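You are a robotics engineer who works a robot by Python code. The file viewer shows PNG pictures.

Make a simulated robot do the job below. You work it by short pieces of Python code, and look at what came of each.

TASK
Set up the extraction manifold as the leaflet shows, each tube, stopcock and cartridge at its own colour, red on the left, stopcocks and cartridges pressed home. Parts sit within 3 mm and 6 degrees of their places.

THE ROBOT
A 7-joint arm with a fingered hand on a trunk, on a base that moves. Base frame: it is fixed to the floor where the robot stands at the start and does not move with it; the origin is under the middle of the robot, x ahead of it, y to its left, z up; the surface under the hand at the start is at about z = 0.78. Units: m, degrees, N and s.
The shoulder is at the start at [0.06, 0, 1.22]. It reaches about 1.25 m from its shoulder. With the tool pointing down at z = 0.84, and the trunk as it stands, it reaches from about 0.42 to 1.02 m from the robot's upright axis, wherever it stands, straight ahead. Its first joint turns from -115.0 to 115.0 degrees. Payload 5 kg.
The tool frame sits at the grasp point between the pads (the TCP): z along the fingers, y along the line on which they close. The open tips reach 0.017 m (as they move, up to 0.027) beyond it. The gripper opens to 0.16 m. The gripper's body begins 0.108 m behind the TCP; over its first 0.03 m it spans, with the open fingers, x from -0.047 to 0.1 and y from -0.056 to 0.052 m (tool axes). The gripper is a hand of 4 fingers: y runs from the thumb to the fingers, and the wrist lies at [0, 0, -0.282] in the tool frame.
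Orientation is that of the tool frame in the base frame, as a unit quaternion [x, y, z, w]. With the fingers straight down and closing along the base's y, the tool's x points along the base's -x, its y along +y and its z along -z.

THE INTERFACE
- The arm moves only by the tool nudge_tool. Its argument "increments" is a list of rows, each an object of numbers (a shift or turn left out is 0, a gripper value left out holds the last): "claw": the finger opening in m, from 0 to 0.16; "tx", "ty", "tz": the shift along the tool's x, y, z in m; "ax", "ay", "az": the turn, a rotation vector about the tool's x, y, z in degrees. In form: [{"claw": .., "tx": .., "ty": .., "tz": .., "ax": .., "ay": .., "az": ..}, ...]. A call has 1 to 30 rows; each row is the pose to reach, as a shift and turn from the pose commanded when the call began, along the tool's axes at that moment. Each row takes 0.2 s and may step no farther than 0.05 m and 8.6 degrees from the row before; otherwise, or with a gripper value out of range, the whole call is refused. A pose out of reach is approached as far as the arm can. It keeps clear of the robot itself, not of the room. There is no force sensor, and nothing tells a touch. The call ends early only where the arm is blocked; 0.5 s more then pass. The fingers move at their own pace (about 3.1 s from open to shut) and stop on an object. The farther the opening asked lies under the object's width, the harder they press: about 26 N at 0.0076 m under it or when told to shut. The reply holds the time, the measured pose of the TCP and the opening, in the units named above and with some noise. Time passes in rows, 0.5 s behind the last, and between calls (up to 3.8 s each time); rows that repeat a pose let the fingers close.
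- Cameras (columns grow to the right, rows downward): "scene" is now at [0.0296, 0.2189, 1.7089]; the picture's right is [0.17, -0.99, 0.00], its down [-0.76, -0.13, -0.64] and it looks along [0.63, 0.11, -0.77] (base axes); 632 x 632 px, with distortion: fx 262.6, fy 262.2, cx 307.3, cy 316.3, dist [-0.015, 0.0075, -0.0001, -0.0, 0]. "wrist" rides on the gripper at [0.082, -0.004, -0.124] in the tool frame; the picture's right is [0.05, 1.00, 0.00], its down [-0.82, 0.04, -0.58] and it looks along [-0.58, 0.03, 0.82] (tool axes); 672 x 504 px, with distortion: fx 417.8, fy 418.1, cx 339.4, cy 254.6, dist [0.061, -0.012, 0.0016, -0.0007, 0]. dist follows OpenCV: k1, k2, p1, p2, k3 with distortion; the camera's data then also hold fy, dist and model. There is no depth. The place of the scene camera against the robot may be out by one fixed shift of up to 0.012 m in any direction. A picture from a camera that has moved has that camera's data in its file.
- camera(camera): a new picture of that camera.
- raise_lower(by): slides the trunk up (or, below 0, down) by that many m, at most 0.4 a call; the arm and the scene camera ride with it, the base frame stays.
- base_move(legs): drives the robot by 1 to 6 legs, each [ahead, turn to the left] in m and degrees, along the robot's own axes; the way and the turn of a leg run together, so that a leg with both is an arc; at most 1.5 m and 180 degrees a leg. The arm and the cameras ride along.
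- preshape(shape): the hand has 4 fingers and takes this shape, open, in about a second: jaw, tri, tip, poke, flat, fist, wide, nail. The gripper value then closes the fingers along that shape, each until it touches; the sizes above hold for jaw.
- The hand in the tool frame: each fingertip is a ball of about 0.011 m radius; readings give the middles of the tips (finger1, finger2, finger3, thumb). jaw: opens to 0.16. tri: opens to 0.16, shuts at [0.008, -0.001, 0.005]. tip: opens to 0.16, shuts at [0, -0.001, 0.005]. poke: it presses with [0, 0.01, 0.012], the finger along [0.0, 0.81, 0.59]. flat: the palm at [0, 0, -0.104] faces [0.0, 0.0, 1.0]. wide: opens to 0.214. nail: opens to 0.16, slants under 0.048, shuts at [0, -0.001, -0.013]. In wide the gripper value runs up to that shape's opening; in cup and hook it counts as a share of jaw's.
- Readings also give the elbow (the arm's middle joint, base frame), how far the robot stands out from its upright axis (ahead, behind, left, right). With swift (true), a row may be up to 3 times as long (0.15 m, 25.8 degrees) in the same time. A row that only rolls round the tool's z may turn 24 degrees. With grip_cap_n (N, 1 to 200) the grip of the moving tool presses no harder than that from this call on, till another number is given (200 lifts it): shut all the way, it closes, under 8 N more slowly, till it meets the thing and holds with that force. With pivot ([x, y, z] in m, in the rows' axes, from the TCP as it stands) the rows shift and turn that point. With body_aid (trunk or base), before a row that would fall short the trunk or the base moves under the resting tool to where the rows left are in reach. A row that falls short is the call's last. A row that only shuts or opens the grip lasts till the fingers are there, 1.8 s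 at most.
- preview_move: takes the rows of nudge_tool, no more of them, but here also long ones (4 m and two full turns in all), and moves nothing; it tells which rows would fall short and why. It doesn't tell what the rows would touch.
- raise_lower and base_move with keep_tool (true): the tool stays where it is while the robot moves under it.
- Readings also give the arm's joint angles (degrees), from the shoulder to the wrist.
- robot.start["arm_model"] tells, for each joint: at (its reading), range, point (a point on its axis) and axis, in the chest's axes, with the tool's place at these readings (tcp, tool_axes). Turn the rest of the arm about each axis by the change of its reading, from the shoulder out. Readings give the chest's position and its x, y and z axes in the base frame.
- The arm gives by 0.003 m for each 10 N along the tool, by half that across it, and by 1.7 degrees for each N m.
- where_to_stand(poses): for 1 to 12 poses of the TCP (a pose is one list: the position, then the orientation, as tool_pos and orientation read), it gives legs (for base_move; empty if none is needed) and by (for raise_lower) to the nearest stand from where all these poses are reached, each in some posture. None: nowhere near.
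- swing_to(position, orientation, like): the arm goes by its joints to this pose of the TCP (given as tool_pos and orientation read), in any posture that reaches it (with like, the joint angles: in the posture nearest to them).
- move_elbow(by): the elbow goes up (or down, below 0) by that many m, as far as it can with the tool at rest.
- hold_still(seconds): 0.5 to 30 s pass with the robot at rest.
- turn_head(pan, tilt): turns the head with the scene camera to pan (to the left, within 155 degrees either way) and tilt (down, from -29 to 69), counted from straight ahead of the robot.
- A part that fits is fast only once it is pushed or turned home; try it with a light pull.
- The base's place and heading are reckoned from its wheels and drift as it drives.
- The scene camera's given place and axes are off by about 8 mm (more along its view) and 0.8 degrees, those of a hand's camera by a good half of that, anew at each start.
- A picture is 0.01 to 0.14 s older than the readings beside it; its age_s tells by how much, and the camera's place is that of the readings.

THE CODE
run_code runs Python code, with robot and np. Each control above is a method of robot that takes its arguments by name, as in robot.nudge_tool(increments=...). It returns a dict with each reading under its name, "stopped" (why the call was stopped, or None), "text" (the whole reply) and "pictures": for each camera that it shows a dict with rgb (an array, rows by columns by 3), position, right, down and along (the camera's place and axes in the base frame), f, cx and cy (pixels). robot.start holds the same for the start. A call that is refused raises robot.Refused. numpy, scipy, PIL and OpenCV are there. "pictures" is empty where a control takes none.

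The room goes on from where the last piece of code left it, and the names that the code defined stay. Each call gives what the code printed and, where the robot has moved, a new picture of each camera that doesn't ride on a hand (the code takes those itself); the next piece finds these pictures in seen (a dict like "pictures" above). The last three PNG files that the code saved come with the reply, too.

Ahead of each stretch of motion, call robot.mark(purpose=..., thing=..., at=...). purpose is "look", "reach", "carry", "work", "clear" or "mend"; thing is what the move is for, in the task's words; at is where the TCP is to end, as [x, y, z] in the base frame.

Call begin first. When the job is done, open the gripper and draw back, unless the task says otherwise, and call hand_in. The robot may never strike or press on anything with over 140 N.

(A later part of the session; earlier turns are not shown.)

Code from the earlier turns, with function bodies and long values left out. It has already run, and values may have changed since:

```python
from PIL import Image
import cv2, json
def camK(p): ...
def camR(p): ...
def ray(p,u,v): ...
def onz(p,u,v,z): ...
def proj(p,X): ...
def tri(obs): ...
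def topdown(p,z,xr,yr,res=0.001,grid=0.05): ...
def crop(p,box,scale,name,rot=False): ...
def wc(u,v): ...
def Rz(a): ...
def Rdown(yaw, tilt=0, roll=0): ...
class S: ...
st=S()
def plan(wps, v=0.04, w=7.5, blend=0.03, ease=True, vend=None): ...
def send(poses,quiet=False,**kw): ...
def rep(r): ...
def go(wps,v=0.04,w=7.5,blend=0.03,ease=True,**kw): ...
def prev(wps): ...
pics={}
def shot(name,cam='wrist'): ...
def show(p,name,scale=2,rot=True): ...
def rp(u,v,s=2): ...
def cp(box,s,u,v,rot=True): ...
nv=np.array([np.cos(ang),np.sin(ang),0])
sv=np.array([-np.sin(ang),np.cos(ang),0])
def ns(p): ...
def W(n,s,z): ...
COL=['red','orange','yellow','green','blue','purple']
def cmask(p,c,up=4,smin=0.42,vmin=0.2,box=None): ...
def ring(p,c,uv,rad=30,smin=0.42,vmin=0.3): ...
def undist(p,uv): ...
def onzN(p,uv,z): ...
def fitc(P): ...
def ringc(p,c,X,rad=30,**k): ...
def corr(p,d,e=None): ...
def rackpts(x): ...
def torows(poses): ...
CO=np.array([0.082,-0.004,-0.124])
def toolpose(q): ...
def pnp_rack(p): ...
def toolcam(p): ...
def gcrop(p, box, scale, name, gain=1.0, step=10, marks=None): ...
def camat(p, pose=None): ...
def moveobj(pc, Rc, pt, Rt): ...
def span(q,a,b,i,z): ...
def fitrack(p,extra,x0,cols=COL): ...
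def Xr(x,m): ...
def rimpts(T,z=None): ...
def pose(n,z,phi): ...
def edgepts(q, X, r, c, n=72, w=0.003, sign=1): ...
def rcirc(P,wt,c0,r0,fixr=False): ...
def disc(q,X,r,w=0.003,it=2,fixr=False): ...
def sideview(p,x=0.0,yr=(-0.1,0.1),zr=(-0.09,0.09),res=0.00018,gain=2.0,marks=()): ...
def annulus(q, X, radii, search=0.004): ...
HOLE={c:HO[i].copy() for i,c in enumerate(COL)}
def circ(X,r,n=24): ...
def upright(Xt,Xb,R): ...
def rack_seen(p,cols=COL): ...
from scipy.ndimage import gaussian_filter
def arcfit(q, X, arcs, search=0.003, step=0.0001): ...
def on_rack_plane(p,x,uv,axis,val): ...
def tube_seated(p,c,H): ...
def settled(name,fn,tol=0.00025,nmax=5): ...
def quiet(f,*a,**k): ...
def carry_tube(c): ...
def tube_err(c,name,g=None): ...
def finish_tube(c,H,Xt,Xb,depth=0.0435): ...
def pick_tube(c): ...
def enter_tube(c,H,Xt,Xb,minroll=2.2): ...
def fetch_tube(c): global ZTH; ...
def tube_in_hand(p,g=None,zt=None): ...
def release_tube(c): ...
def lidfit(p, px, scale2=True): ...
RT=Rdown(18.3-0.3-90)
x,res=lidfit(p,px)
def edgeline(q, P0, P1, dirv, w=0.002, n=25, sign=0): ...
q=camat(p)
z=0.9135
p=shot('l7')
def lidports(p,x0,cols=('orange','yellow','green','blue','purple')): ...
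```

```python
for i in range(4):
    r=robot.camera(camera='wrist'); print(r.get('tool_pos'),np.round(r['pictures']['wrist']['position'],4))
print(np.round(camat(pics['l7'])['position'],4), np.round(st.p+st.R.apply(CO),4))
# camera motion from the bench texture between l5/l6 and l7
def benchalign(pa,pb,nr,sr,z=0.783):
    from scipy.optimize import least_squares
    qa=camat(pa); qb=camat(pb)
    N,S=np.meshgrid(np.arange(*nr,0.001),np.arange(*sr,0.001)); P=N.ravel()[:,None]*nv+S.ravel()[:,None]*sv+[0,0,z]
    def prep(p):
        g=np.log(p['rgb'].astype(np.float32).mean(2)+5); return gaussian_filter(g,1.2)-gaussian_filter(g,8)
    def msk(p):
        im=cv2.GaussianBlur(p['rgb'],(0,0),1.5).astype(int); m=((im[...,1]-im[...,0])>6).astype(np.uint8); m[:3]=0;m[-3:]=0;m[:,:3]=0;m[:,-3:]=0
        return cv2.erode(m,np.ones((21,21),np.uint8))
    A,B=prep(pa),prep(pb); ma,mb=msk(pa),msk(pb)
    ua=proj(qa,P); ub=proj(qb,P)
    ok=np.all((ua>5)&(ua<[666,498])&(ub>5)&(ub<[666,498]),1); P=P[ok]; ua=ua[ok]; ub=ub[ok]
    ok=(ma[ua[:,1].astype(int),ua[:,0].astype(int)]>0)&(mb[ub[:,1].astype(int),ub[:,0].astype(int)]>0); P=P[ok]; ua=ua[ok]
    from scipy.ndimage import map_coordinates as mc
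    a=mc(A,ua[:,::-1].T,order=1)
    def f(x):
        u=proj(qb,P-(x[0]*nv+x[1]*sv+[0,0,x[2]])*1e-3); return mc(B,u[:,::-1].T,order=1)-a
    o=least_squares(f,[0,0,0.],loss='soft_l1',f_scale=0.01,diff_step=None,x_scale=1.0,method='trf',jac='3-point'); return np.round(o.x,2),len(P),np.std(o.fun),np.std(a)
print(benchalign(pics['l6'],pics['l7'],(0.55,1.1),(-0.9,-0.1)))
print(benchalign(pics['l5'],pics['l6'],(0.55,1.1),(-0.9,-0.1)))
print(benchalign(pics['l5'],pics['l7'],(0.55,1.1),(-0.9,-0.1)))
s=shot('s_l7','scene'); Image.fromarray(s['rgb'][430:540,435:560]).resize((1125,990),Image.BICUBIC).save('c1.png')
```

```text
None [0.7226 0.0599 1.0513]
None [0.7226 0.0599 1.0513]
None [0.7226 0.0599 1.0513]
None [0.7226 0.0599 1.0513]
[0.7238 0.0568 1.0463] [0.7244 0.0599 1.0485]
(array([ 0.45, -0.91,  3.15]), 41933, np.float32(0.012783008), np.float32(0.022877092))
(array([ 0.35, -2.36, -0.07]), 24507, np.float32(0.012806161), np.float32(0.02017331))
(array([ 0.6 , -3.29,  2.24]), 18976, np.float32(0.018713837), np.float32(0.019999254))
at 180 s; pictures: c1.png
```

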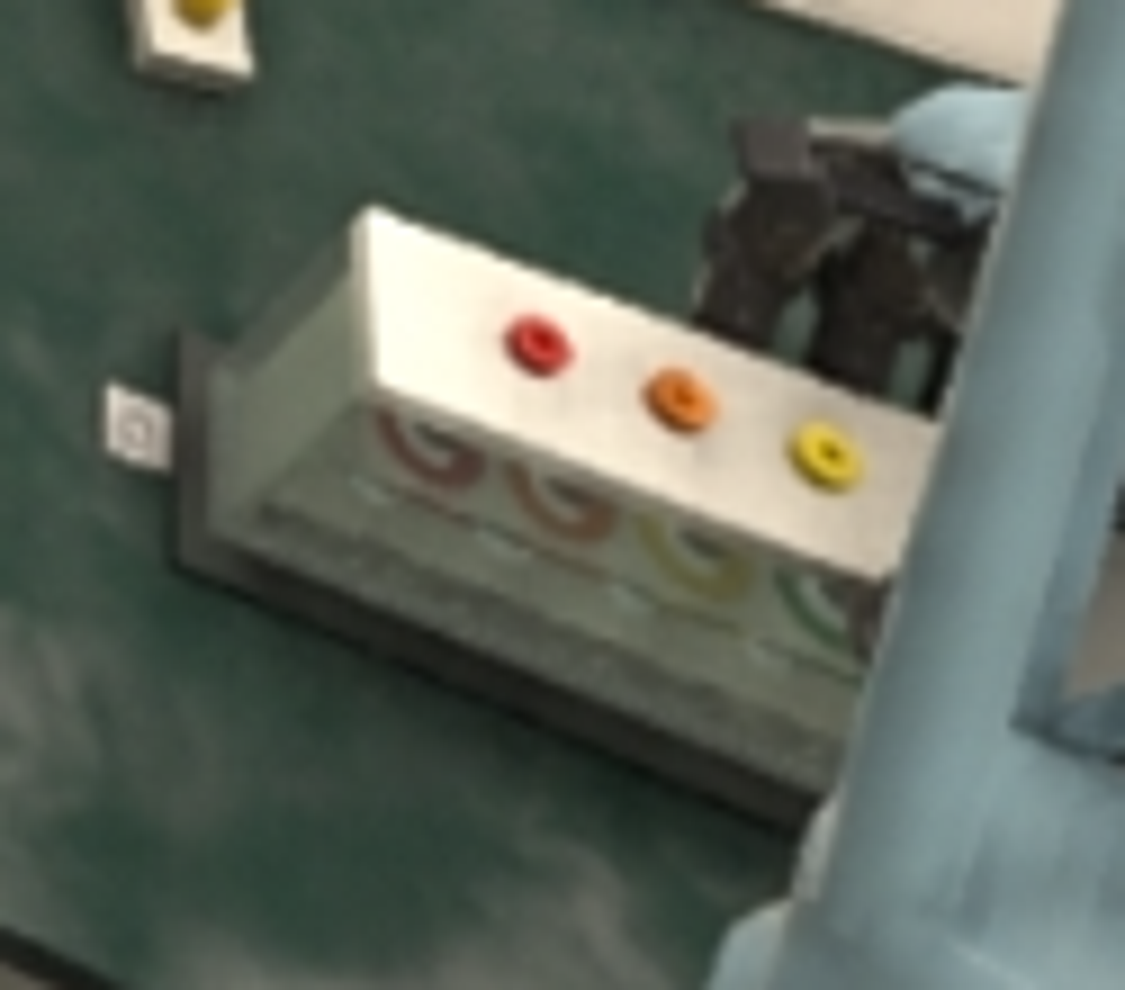

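```python
L0=W(0.8703-0.02875,-0.305,0.7995)
for k,p in pics.items():
    if 'cmd' in p and p['rgb'].shape[1]==672:
        try:
            q=camat(p)
        except Exception as e: continue
        c=(L0-q['position'])@camR(q).T
        if c[2]>0:
            uv=proj(q,[L0,L0+sv*0.14,L0-sv*0.14])
            if np.any(np.all((uv>0)&(uv<[672,504]),1)): print(k,ns(q['position']),np.round(uv).tolist())
```

```text
r1 [1.0758 0.0945 1.2368] [[-185.0, -360.0], [-118.0, -577.0], [309.0, 239.0]]
r1w [1.0758 0.0945 1.2368] [[-185.0, -360.0], [-118.0, -577.0], [309.0, 239.0]]
k1 [ 0.6464 -0.2571  1.1666] [[296.0, 203.0], [439.0, 191.0], [155.0, 215.0]]
k2 [ 0.649  -0.2555  1.1378] [[295.0, 217.0], [447.0, 205.0], [145.0, 228.0]]
k3 [ 0.6501 -0.2551  1.1037] [[291.0, 234.0], [455.0, 222.0], [128.0, 245.0]]
k4 [ 0.6481 -0.2551  1.1197] [[293.0, 226.0], [450.0, 215.0], [136.0, 237.0]]
k4b [ 0.6481 -0.2551  1.1197] [[293.0, 226.0], [450.0, 215.0], [136.0, 237.0]]
k5 [ 0.642  -0.2577  1.1114] [[288.0, 239.0], [447.0, 230.0], [128.0, 247.0]]
k6 [ 0.6425 -0.257   1.0934] [[286.0, 250.0], [451.0, 241.0], [119.0, 259.0]]
k7 [ 0.6198 -0.257   0.9974] [[272.0, 208.0], [471.0, 197.0], [69.0, 218.0]]
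k8 [ 0.6208 -0.2592  1.1518] [[281.0, 228.0], [421.0, 234.0], [134.0, 222.0]]
t1 [0.7658 0.3395 1.0518] [[-478.0, 121.0], [-581.0, 68.0], [527.0, 291.0]]
t1b [0.7658 0.3395 1.0518] [[-478.0, 121.0], [-581.0, 68.0], [527.0, 291.0]]
t4 [0.7581 0.3269 1.0548] [[-553.0, 112.0], [-555.0, 78.0], [151.0, 236.0]]
t5 [0.7581 0.3269 1.0548] [[-553.0, 112.0], [-555.0, 78.0], [151.0, 236.0]]
u1 [ 0.6318 -0.1678  1.0896] [[149.0, 257.0], [319.0, 261.0], [-39.0, 253.0]]
u1b [ 0.6318 -0.1678  1.0896] [[149.0, 257.0], [319.0, 261.0], [-39.0, 253.0]]
u2 [ 0.6352 -0.1725  1.0824] [[139.0, 263.0], [315.0, 264.0], [-59.0, 262.0]]
u3 [ 0.6352 -0.1725  1.0824] [[139.0, 263.0], [315.0, 264.0], [-59.0, 262.0]]
u4 [ 0.6355 -0.171   1.0554] [[125.0, 284.0], [314.0, 284.0], [-91.0, 285.0]]
u5 [ 0.6352 -0.1719  1.0349] [[116.0, 303.0], [315.0, 301.0], [-114.0, 305.0]]
u6 [ 0.6352 -0.1719  1.0749] [[135.0, 269.0], [315.0, 269.0], [-68.0, 268.0]]
u_o1 [ 0.6336 -0.2103  1.0868] [[192.0, 259.0], [361.0, 261.0], [5.0, 258.0]]
u_o2 [ 0.6344 -0.2105  1.0504] [[181.0, 287.0], [366.0, 287.0], [-27.0, 287.0]]
uf_orange [ 0.6342 -0.2099  1.0346] [[175.0, 301.0], [368.0, 301.0], [-44.0, 302.0]]
ur_orange [ 0.6342 -0.2099  1.0746] [[188.0, 267.0], [362.0, 269.0], [-6.0, 267.0]]
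pt_yellow [0.7591 0.4199 1.0388] [[90.0, 228.0], [-576.0, 112.0], [2474.0, 528.0]]
u_y1 [ 0.6331 -0.2488  1.0883] [[241.0, 259.0], [405.0, 261.0], [60.0, 258.0]]
ue_yellow [ 0.634  -0.2465  1.0546] [[236.0, 285.0], [415.0, 288.0], [40.0, 284.0]]
uf_yellow [ 0.6322 -0.2458  1.0387] [[232.0, 301.0], [418.0, 303.0], [27.0, 300.0]]
ur_yellow [ 0.6322 -0.2458  1.0787] [[240.0, 268.0], [409.0, 271.0], [57.0, 266.0]]
pg_green [0.7537 0.2347 1.0061] [[-563.0, 144.0], [-525.0, 120.0], [367.0, 266.0]]
u_g1 [ 0.633  -0.285   1.0897] [[289.0, 260.0], [451.0, 263.0], [115.0, 257.0]]
ue_green [ 0.6338 -0.284   1.0512] [[285.0, 289.0], [463.0, 292.0], [93.0, 288.0]]
uf_green [ 0.6317 -0.2841  1.0374] [[284.0, 303.0], [468.0, 306.0], [85.0, 302.0]]
ur_green [ 0.6317 -0.2841  1.0774] [[287.0, 271.0], [454.0, 274.0], [109.0, 269.0]]
pg_blue [0.7565 0.3743 1.0061] [[431.0, 274.0], [-555.0, 141.0], [3991.0, 639.0]]
u1_blue [ 0.6322 -0.3236  1.0887] [[334.0, 262.0], [495.0, 265.0], [164.0, 259.0]]
ue_blue [ 0.6304 -0.3223  1.0523] [[333.0, 292.0], [508.0, 294.0], [148.0, 291.0]]
uf_blue [ 0.6305 -0.3215  1.0382] [[333.0, 304.0], [514.0, 306.0], [140.0, 303.0]]
ur_blue [ 0.6305 -0.3215  1.0782] [[331.0, 272.0], [495.0, 274.0], [157.0, 270.0]]
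pt_purple [0.7576 0.2804 1.0388] [[-579.0, 113.0], [-525.0, 88.0], [69.0, 226.0]]
u1_purple [ 0.6307 -0.3616  1.088 ] [[378.0, 261.0], [537.0, 264.0], [212.0, 258.0]]
ue_purple [ 0.6323 -0.3606  1.0507] [[383.0, 288.0], [558.0, 291.0], [201.0, 286.0]]
uf_purple [ 0.6315 -0.3592  1.0374] [[383.0, 300.0], [564.0, 303.0], [195.0, 298.0]]
ur_purple [ 0.6315 -0.3592  1.0824] [[377.0, 265.0], [539.0, 268.0], [208.0, 262.0]]
l1 [ 0.8645 -0.2258  0.9813] [[279.0, 164.0], [259.0, -364.0], [285.0, 366.0]]
l2 [ 0.8645 -0.2258  0.9813] [[279.0, 164.0], [259.0, -364.0], [285.0, 366.0]]
l3 [ 0.8667 -0.2273  0.9238] [[254.0, 226.0], [189.0, -588.0], [269.0, 450.0]]
l4 [ 0.8667 -0.2273  0.9232] [[253.0, 227.0], [188.0, -591.0], [269.0, 452.0]]
l5 [ 0.767  -0.1733  1.0698] [[434.0, 190.0], [486.0, -63.0], [407.0, 330.0]]
l6 [ 0.7174 -0.1753  1.0578] [[511.0, 198.0], [598.0, -65.0], [466.0, 340.0]]
l7 [ 0.7051 -0.1734  1.0463] [[534.0, 209.0], [636.0, -60.0], [483.0, 352.0]]
at 180 s; pictures: none, as the robot has not moved
```

```python
def wallview(q,n,sr,zr,res=0.0001,gain=1.6):
    ss=np.arange(sr[1],sr[0],-res); zs=np.arange(zr[1],zr[0],-res); S,Z=np.meshgrid(ss,zs)
    uv=proj(q,n*nv+S.ravel()[:,None]*sv+Z.ravel()[:,None]*np.array([0,0,1.])).astype(np.float32)
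    im=cv2.remap(q['rgb'],uv[:,0].reshape(S.shape),uv[:,1].reshape(S.shape),cv2.INTER_CUBIC)
    im=(255*(im/255.)**(1/gain)).astype(np.uint8)
    for z in np.arange(np.ceil(zr[0]*200),zr[1]*200)/200:
        r_=int((zr[1]-z)/res); im[min(r_,im.shape[0]-1),:40]=(0,255,255); cv2.putText(im,'%.3f'%z,(42,r_+4),0,0.4,(0,255,255),1)
    for s in np.arange(np.ceil(sr[0]*100),sr[1]*100)/100:
        c=int((sr[1]-s)/res); im[:12,min(c,im.shape[1]-1)]=(0,255,255); cv2.putText(im,'%.2f'%s,(c-16,24),0,0.4,(0,255,255),1)
    return im
ims=[wallview(camat(pics[k]),0.8416,(-0.25,-0.145),(0.772,0.812)) for k in ['k7','uf_green','uf_purple']]
Image.fromarray(np.vstack(ims)).save('c1.png')
show(pics['k7'],'c2.png')
```

```text
at 180 s; pictures: c1.png, c2.png
```

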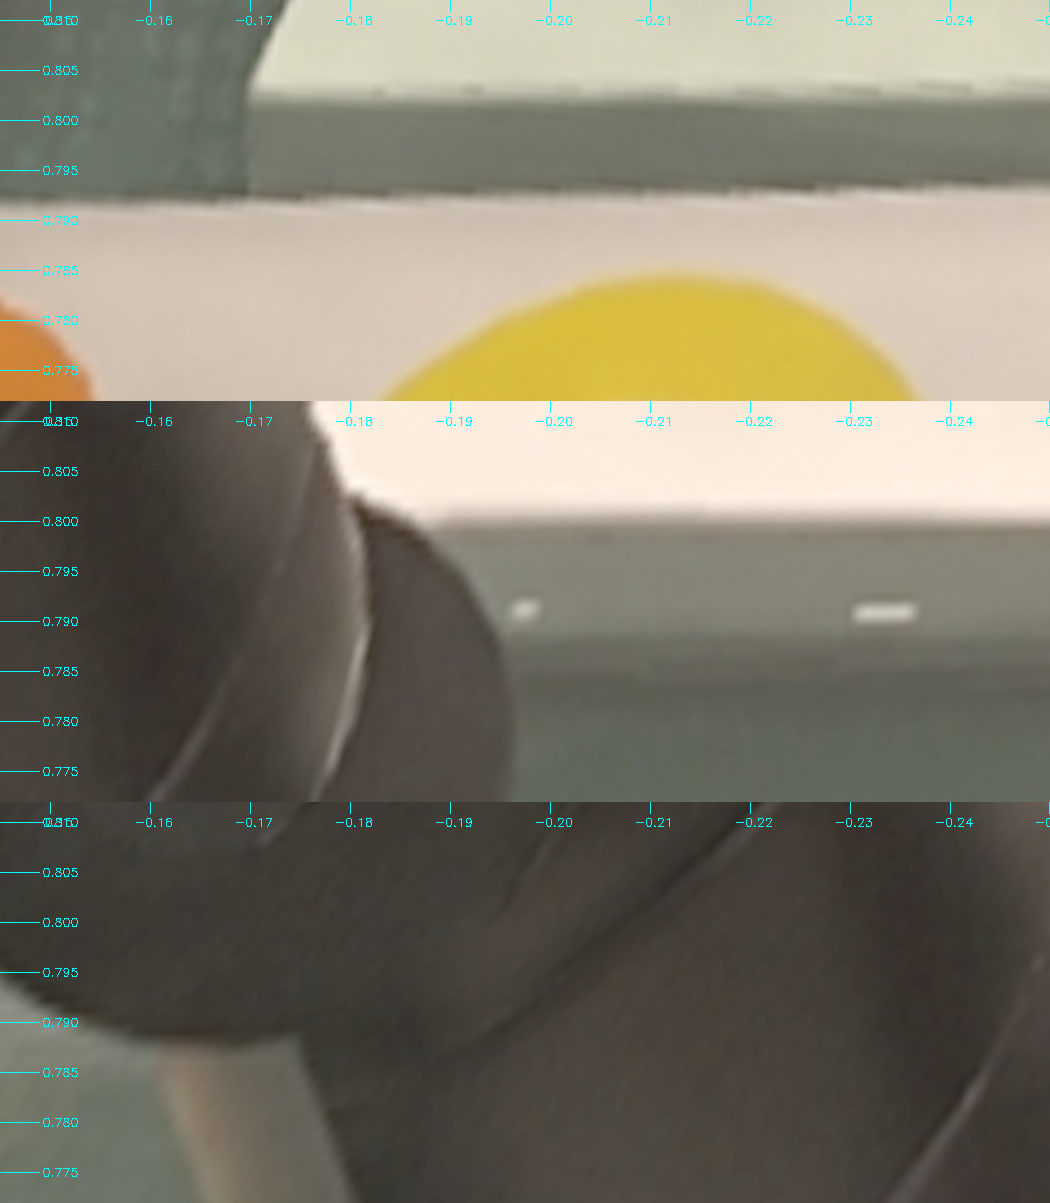

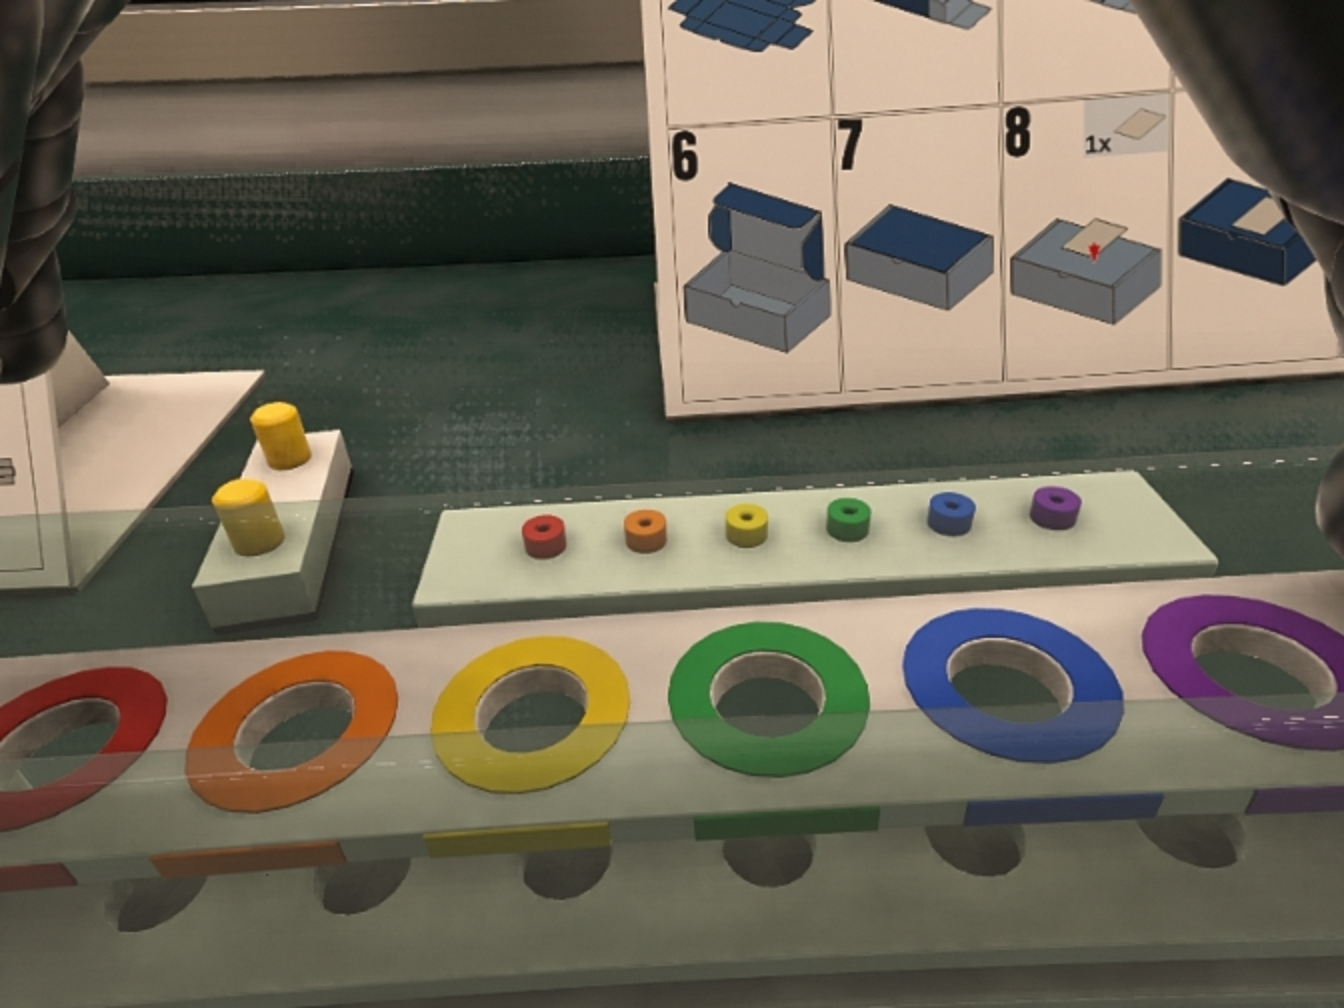

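```python
robot.mark(purpose='clear',thing='lid',at=list(st.p+[0,0,0.06]))
send([(st.p+[0,0,0.001],RT,0.05),(st.p+[0,0,0.002],RT,0.06),(st.p+[0,0,0.002],RT,0.07)])
p=shot('l8'); p=shot('l8'); show(p,'l8.png')
print(lidports(p,x))
print(benchalign(pics['l6'],pics['l8'],(0.55,1.1),(-0.9,-0.1)))
def lidedges(p,zt):
    TC=toolcam(p); out=[]
    for x0,x1 in [(-0.13,-0.11),(-0.07,-0.05),(0.04,0.06)]:
        a,_=edgeline(TC,np.array([x0,0.030,zt]),np.array([x1,0.030,zt]),[0,1,0],0.006,sign=-1)
        b,_=edgeline(TC,np.array([x0,-0.027,zt]),np.array([x1,-0.027,zt]),[0,1,0],0.006,sign=1)
        out.append((0.030+a,-0.027+b,0.057+a-b,0.0015+(a+b)/2))
    return np.round(np.array(out)*1000,2)
print(lidedges(pics['l7'],-0.001)); xx=lidports(p,x)[0]; print(lidedges(p,xx[2]+0.011))
```

```text
t 181.7 pos [0.7534, -0.0163, 0.9266] err mm [-0.1  0.6  0.1] deg [ 0.07  0.09 -0.02] w 0.0709 j [-6.0, 37.0, -36.8, 129.0, 48.4, 28.8, -70.0]
(array([-0.00078723,  0.00236977, -0.01289285, -0.00130739,  0.00104751]), array([-0. , -0.1,  0. ,  0.2, -0. , -0.2,  0.1, -0. , -0.1,  0.1]))
(array([-1.31, -1.58,  0.2 ]), 44403, np.float32(0.018684225), np.float32(0.02490191))
[[ 30.45 -27.6   58.05   1.43]
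 [ 30.6  -27.6   58.2    1.5 ]
 [ 30.75 -27.45  58.2    1.65]]
[[ 31.35 -26.7   58.05   2.33]
 [ 31.5  -26.7   58.2    2.4 ]
 [ 31.65 -26.7   58.35   2.48]]
at 182 s; pictures: scene, l8.png
```

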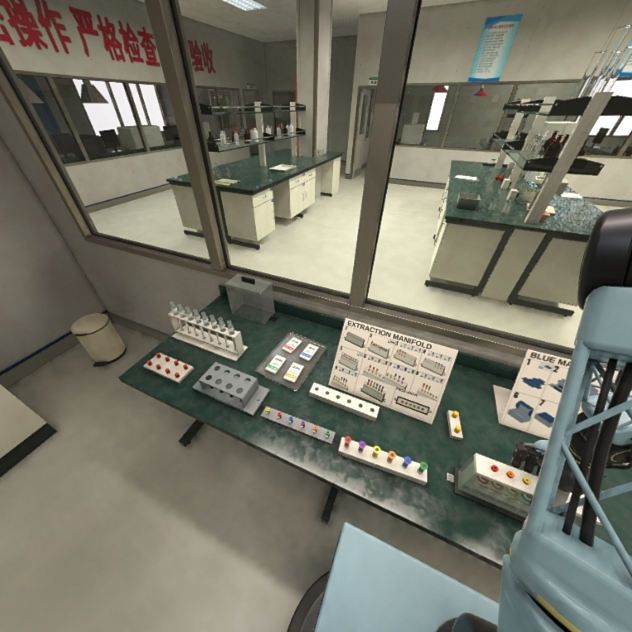

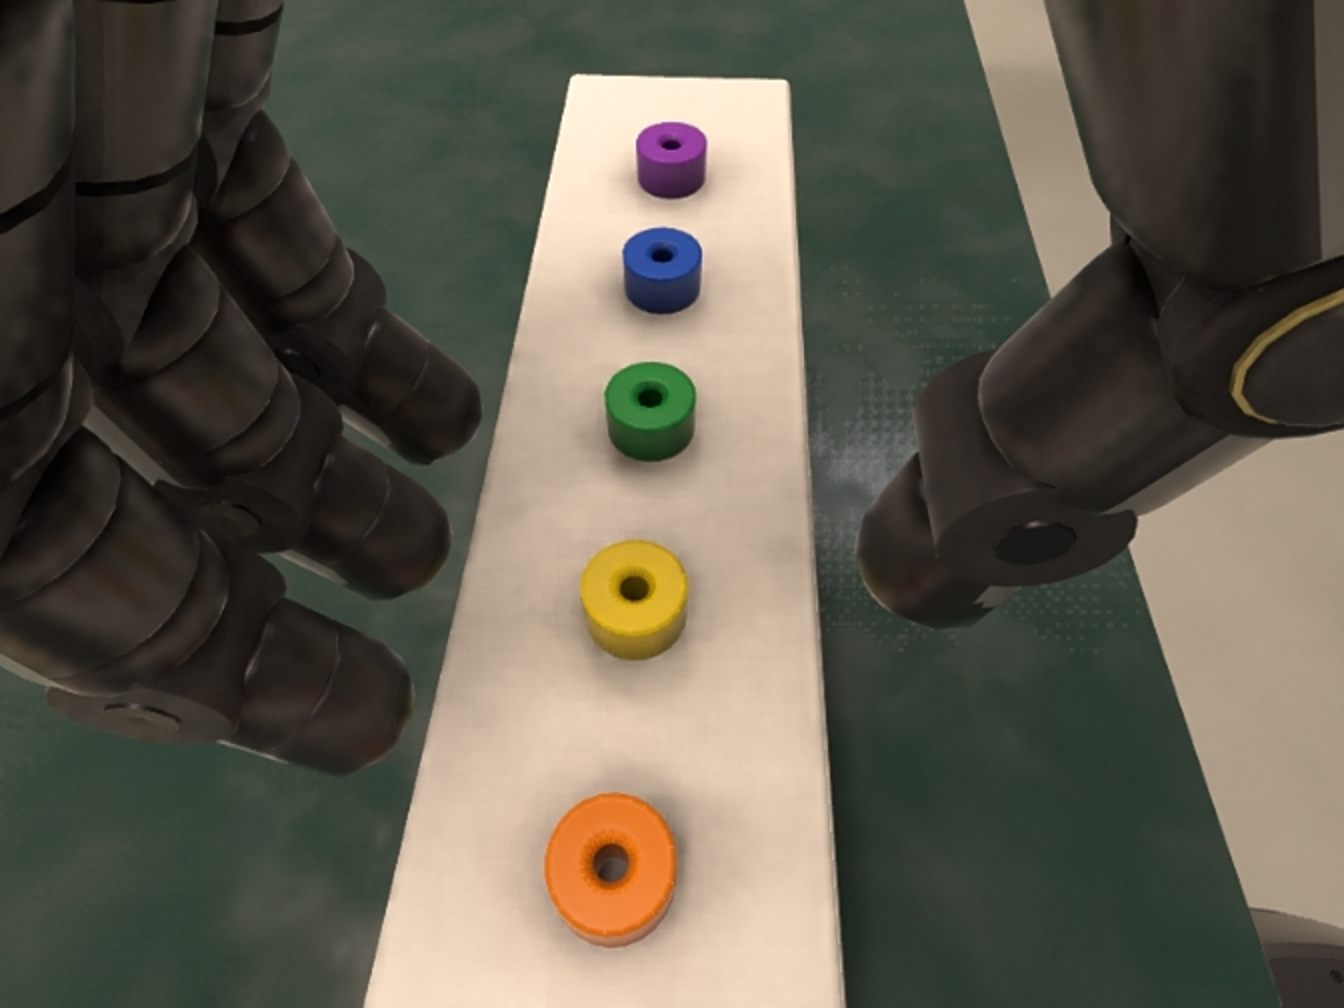

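```python
robot.mark(purpose='clear',thing='lid',at=list(W(0.705,0.0,0.955)))
go([(W(0.7101,-0.2526,0.962),RT,0.074,0.02),(W(0.708,-0.15,0.968),RT,0.074,0.04),(W(0.705,0.0,0.955),RT,0.074,0.04)],blend=0.02)
p=shot('l9'); p=shot('l9'); show(p,'l9.png')
q=camat(p)
def endview(q,s,nr,zr,res=0.0001,gain=1.6):
    nn=np.arange(nr[1],nr[0],-res); zs=np.arange(zr[1],zr[0],-res); N,Z=np.meshgrid(nn,zs)
    uv=proj(q,s*sv+N.ravel()[:,None]*nv+Z.ravel()[:,None]*np.array([0,0,1.])).astype(np.float32)
    im=cv2.remap(q['rgb'],uv[:,0].reshape(N.shape),uv[:,1].reshape(N.shape),cv2.INTER_CUBIC)
    im=(255*(im/255.)**(1/gain)).astype(np.uint8)
    for z in np.arange(np.ceil(zr[0]*200),zr[1]*200)/200:
        r_=int((zr[1]-z)/res); im[min(r_,im.shape[0]-1),:40]=(0,255,255); cv2.putText(im,'%.3f'%z,(42,r_+4),0,0.4,(0,255,255),1)
    for s in np.arange(np.ceil(nr[0]*100),nr[1]*100)/100:
        c=int((nr[1]-s)/res); im[:12,min(c,im.shape[1]-1)]=(0,255,255); cv2.putText(im,'%.2f'%s,(c-16,24),0,0.4,(0,255,255),1)
    return im
Image.fromarray(endview(q,-0.111,(0.66,0.765),(0.875,0.945),gain=1.0)).save('c1.png')
```

```text
t 184.2 pos [0.6696, 0.2217, 0.9552] err mm [0.3 0.3 0.2] deg [-0.09  0.07 -0.02] w 0.0739 j [-40.7, 30.5, -40.2, 136.2, 45.6, 27.2, -38.1]
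at 184 s; pictures: scene, l9.png, c1.png
```

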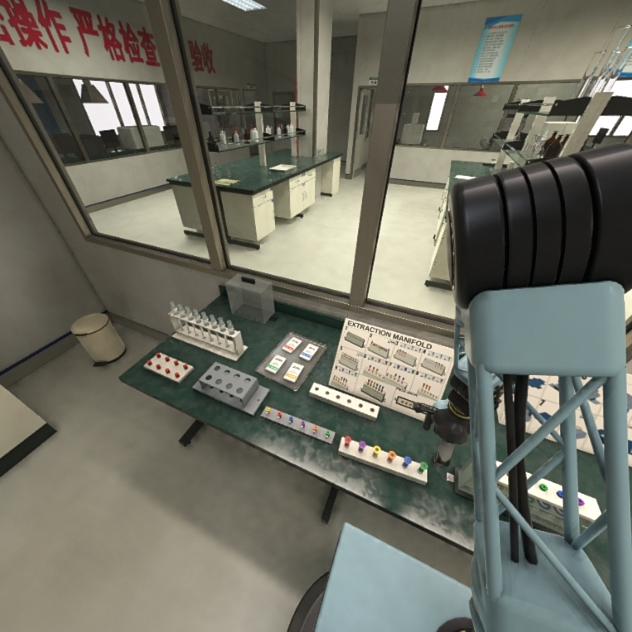

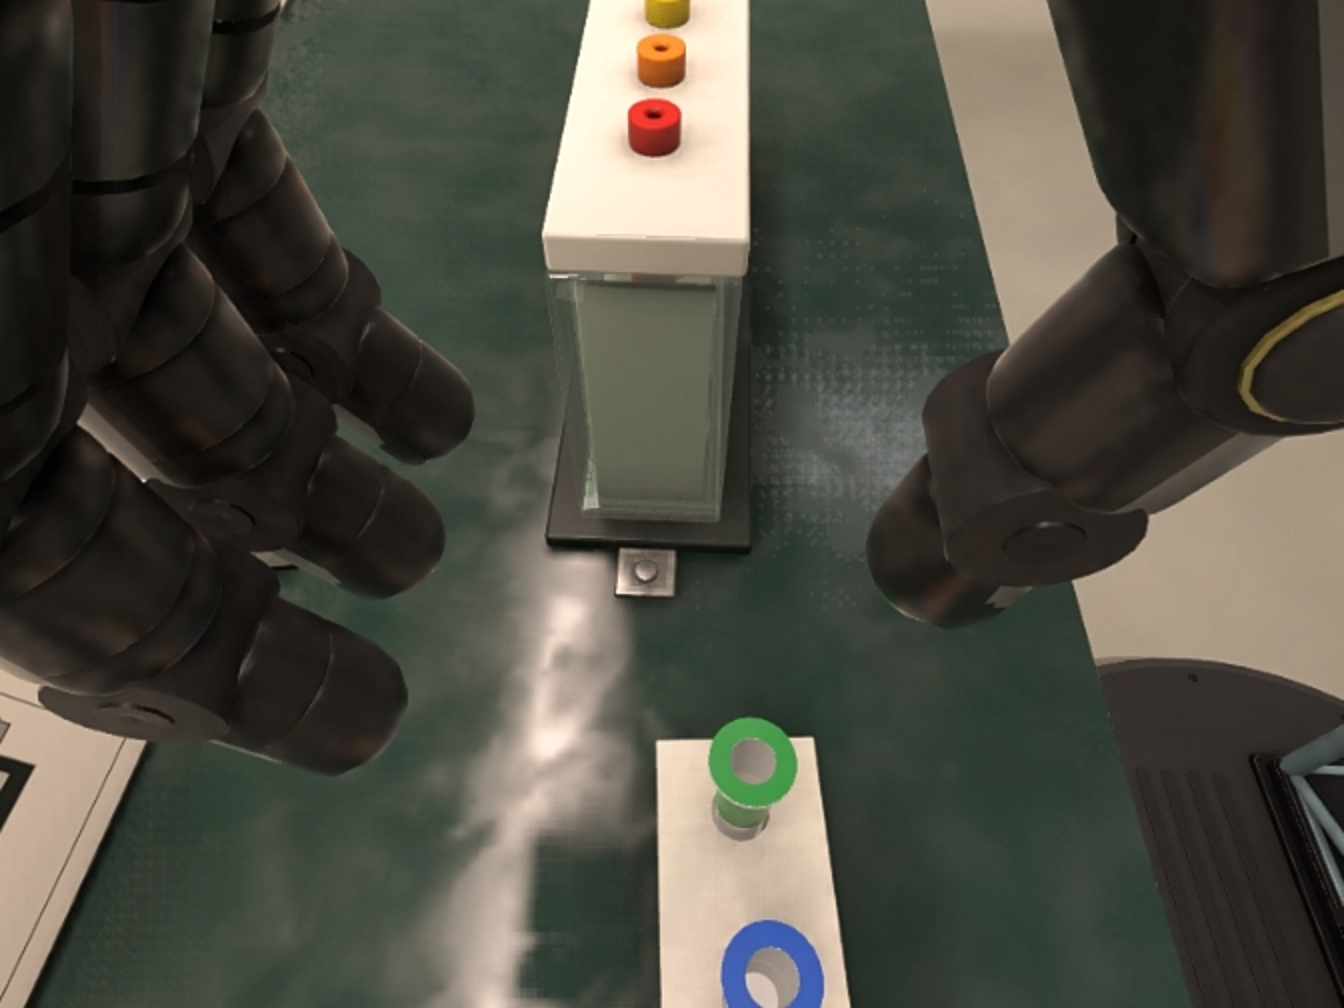

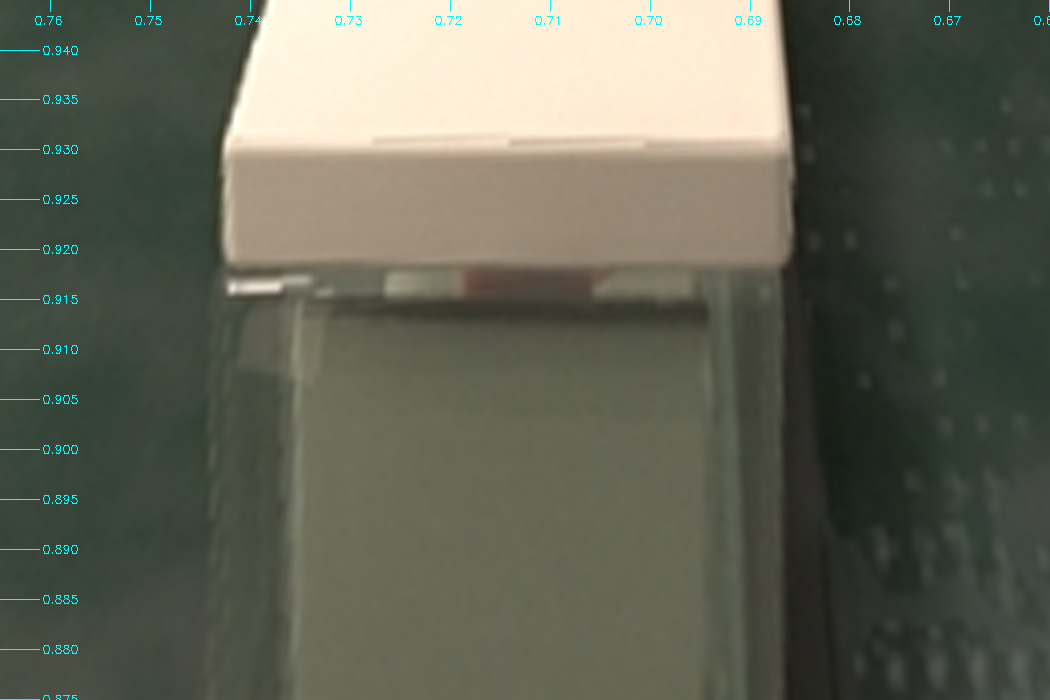

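```python
acc=np.mean([shot('l9b')['rgb'].astype(np.float32) for i in range(6)],0)
pa=dict(pics['l9']); pa['rgb']=acc
gcrop(pa,(285,335,410,395),10,'c1.png',2.0)
gcrop(pa,(285,195,410,275),10,'c2.png',2.0)
```

```text
at 184 s; pictures: c1.png, c2.png
```

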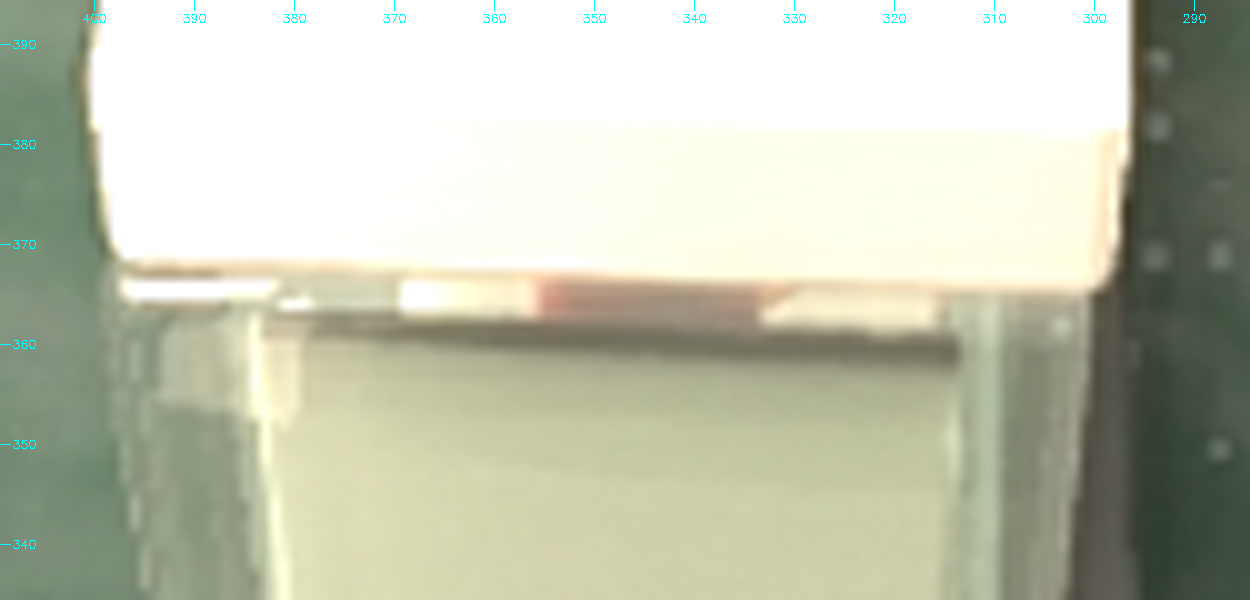

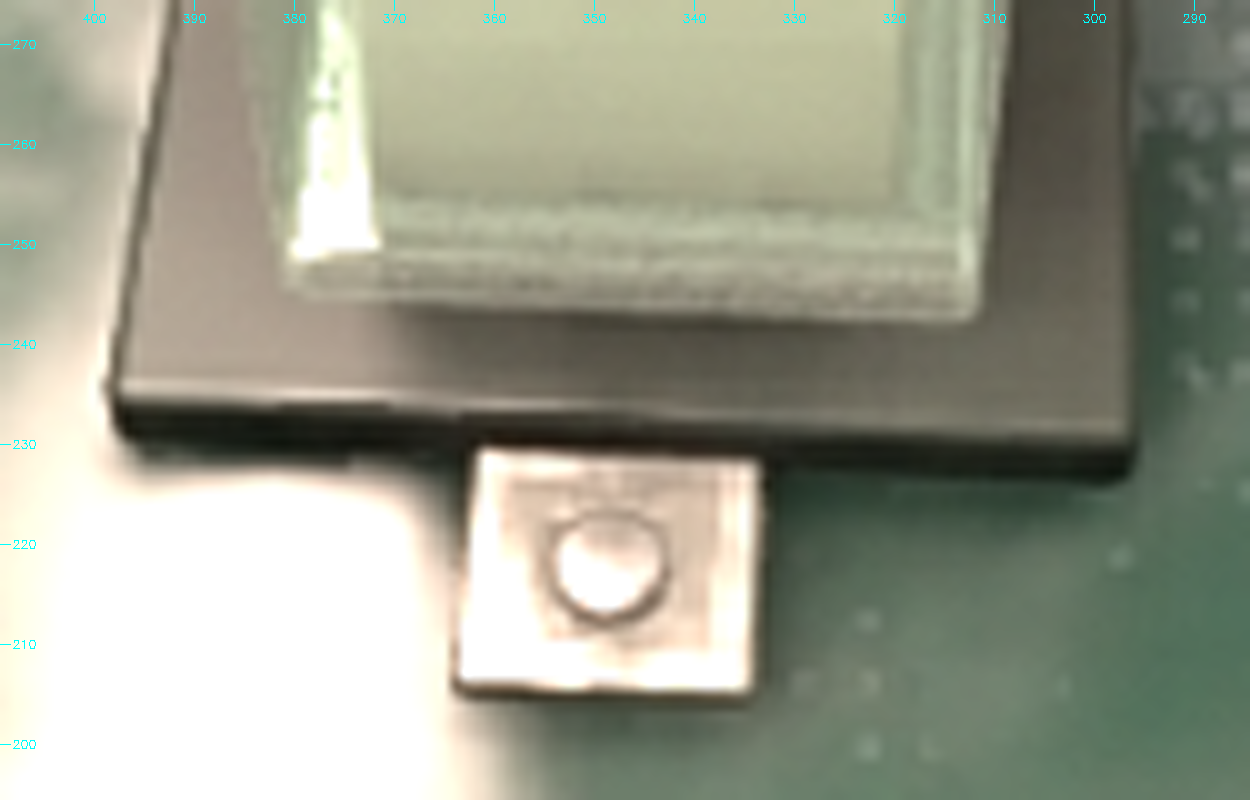

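```python
print([ (j['range']) for j in robot.start['arm_model']['joints']] if 'joints' in robot.start['arm_model'] else robot.start['arm_model'])
for n_,s_,hd in [(0.625,-0.03,-38),(0.645,-0.03,-38),(0.66,-0.02,-35)]:
    Rr=Rdown(18.3+hd); P=W(n_,s_,0.95); print(n_,s_,hd); prev([(P,Rr,0.074)])
    qq=camat(pics['l9'],(P,Rr)); print(ns(qq['position']),np.round(proj(qq,[W(0.683,-0.112,0.915),W(0.683,-0.112,0.80),W(0.683,-0.25,0.915),W(0.741,-0.112,0.915)])))
```

```text
{'at': [-21.53, 27.75, 9.43, 94.27, -5.17, 58.41, -57.38], 'range': [[-112.0, 112.0], [-18.0, 155.0], [-147.0, 147.0], [2.0, 147.0], [-164.0, 164.0], [-115.0, 115.0], [-172.0, 172.0]], 'point': [[0.0599, -0.0002, -0.0999], [0.0599, -0.0002, 0.0001], [0.1247, 0.0253, 0.1326], [0.3085, 0.1054, 0.4221], [0.4354, 0.182, 0.3815], [0.6603, 0.3258, 0.2174], [0.6604, 0.3258, 0.1474]], 'axis': [[0.0001, 0.0002, -1.0], [-0.367, 0.9302, 0.0002], [0.433, 0.1707, 0.8851], [-0.497, 0.8644, 0.0764], [0.7177, 0.459, -0.5237], [-0.5389, 0.8424, -0.0003], [0.0003, -0.0001, -1.0]], 'slides': [False, False, False, False, False, False, False], 'tcp': [0.6604, 0.3257, -0.0643], 'tool_axes': [[-1.0, 0.0001, -0.0003], [0.0001, 1.0, -0.0001], [0.0003, -0.0001, -1.0]]}
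0.625 -0.03 -38
every row is in reach
fingertips at the last pose, as now bent (base frame): [[0.589, 0.222, 0.944], [0.617, 0.212, 0.944], [0.646, 0.202, 0.944], [0.585, 0.122, 0.946]]
[0.5592 0.0145 1.0718] [[279. 349.]
 [296. 235.]
 [111. 437.]
 [340. 403.]]
0.645 -0.03 -38
every row is in reach
fingertips at the last pose, as now bent (base frame): [[0.608, 0.228, 0.944], [0.636, 0.218, 0.944], [0.665, 0.208, 0.944], [0.604, 0.128, 0.946]]
[0.5792 0.0145 1.0718] [[254. 327.]
 [280. 216.]
 [ 83. 422.]
 [320. 385.]]
0.66 -0.02 -35
every row is in reach
fingertips at the last pose, as now bent (base frame): [[0.616, 0.242, 0.944], [0.645, 0.233, 0.944], [0.674, 0.225, 0.944], [0.617, 0.141, 0.946]]
[0.592  0.0209 1.0718] [[211. 314.]
 [250. 204.]
 [ 31. 407.]
 [280. 376.]]
at 184 s; pictures: scene
```

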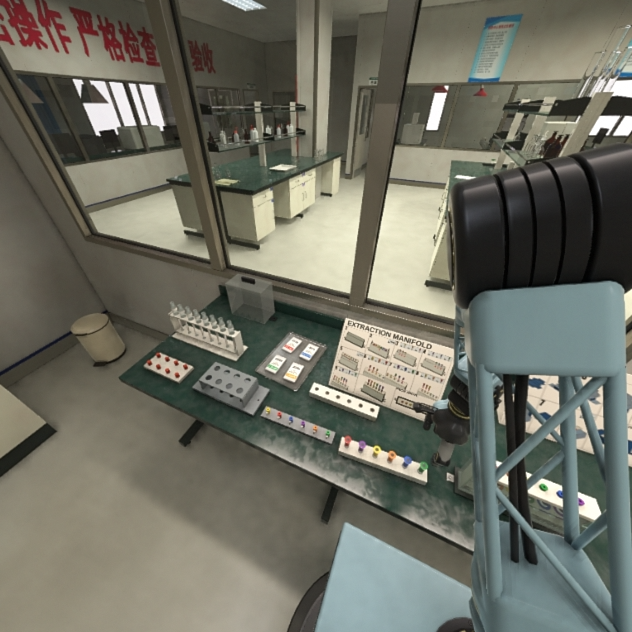

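```python
P=W(0.645,-0.012,0.955); Rr=Rdown(18.3-42)
robot.mark(purpose='look',thing='lid on the tank',at=list(P))
go([(P,Rr,0.074)])
p=shot('l10'); p=shot('l10'); show(p,'l10.png')
q=camat(p); u,v=proj(q,W(0.683,-0.112,0.915))[0]; u=int(u); v=int(v)
gcrop(p,(u-60,v-60,u+60,v+40),10,'c1.png',1.6)
```

```text
t 186.3 pos [0.6138, 0.191, 0.9533] err mm [-2.3 -0.1 -1.7] deg [-0.14 -0.09 -0.09] w 0.0739 j [-29.2, 23.3, -27.0, 144.6, 36.0, 17.5, -79.2]
at 186 s; pictures: scene, l10.png, c1.png
```

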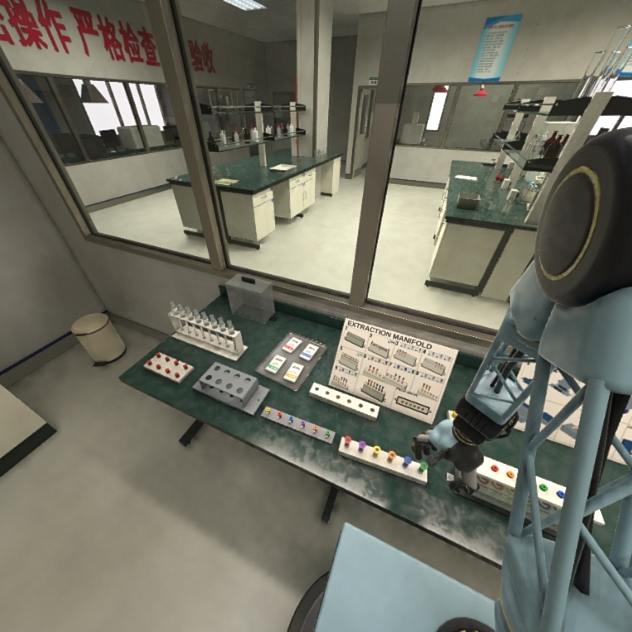

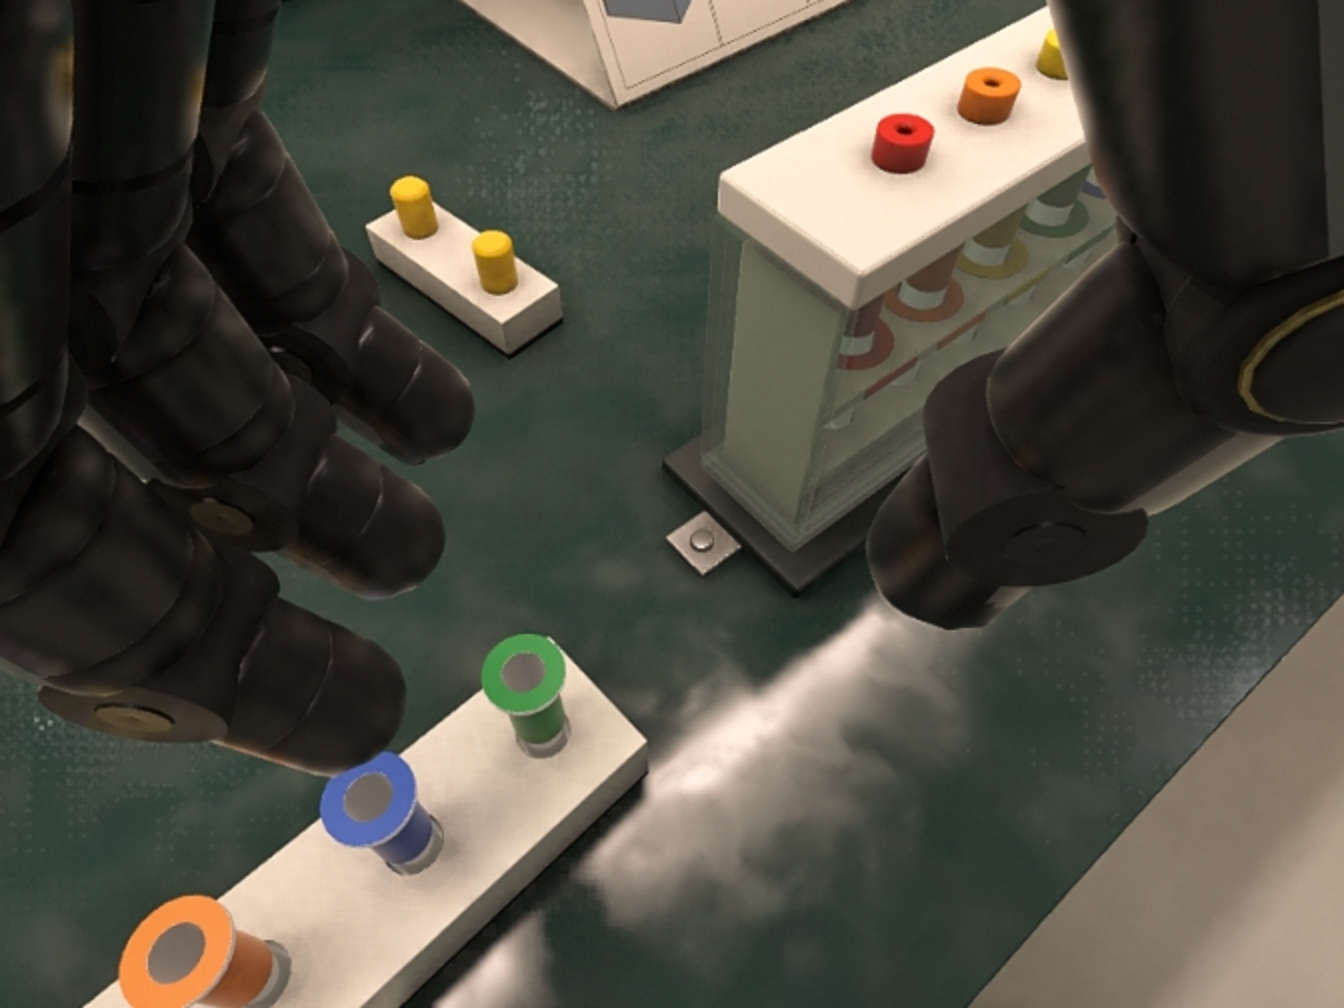

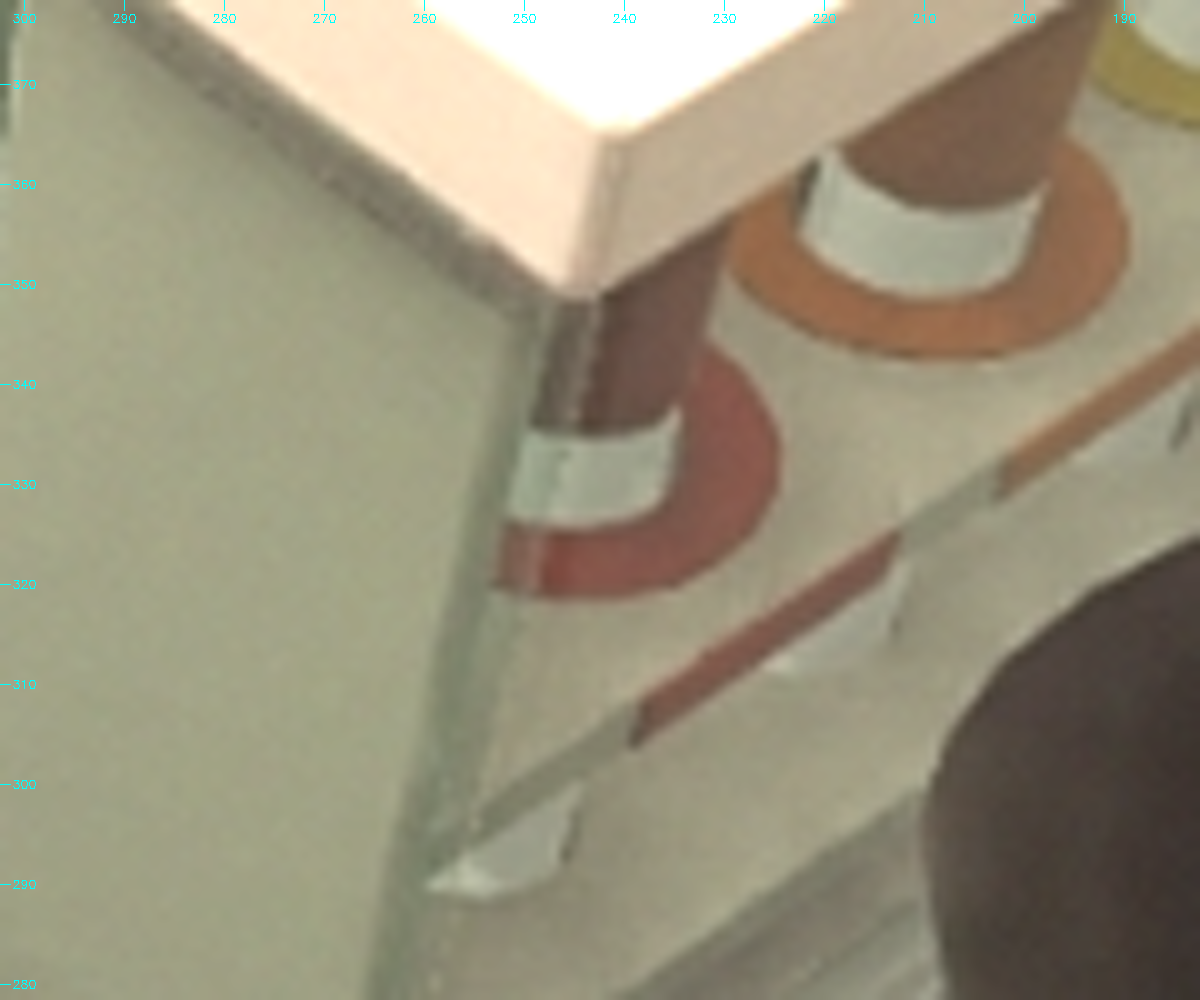

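```python
gcrop(p,(280,360,340,430),14,'c1.png',2.2)
gcrop(p,(240,195,350,300),10,'c2.png',2.2)
gcrop(p,(140,330,270,470),8,'c3.png',1.3)
```

```text
at 186 s; pictures: c1.png, c2.png, c3.png
```

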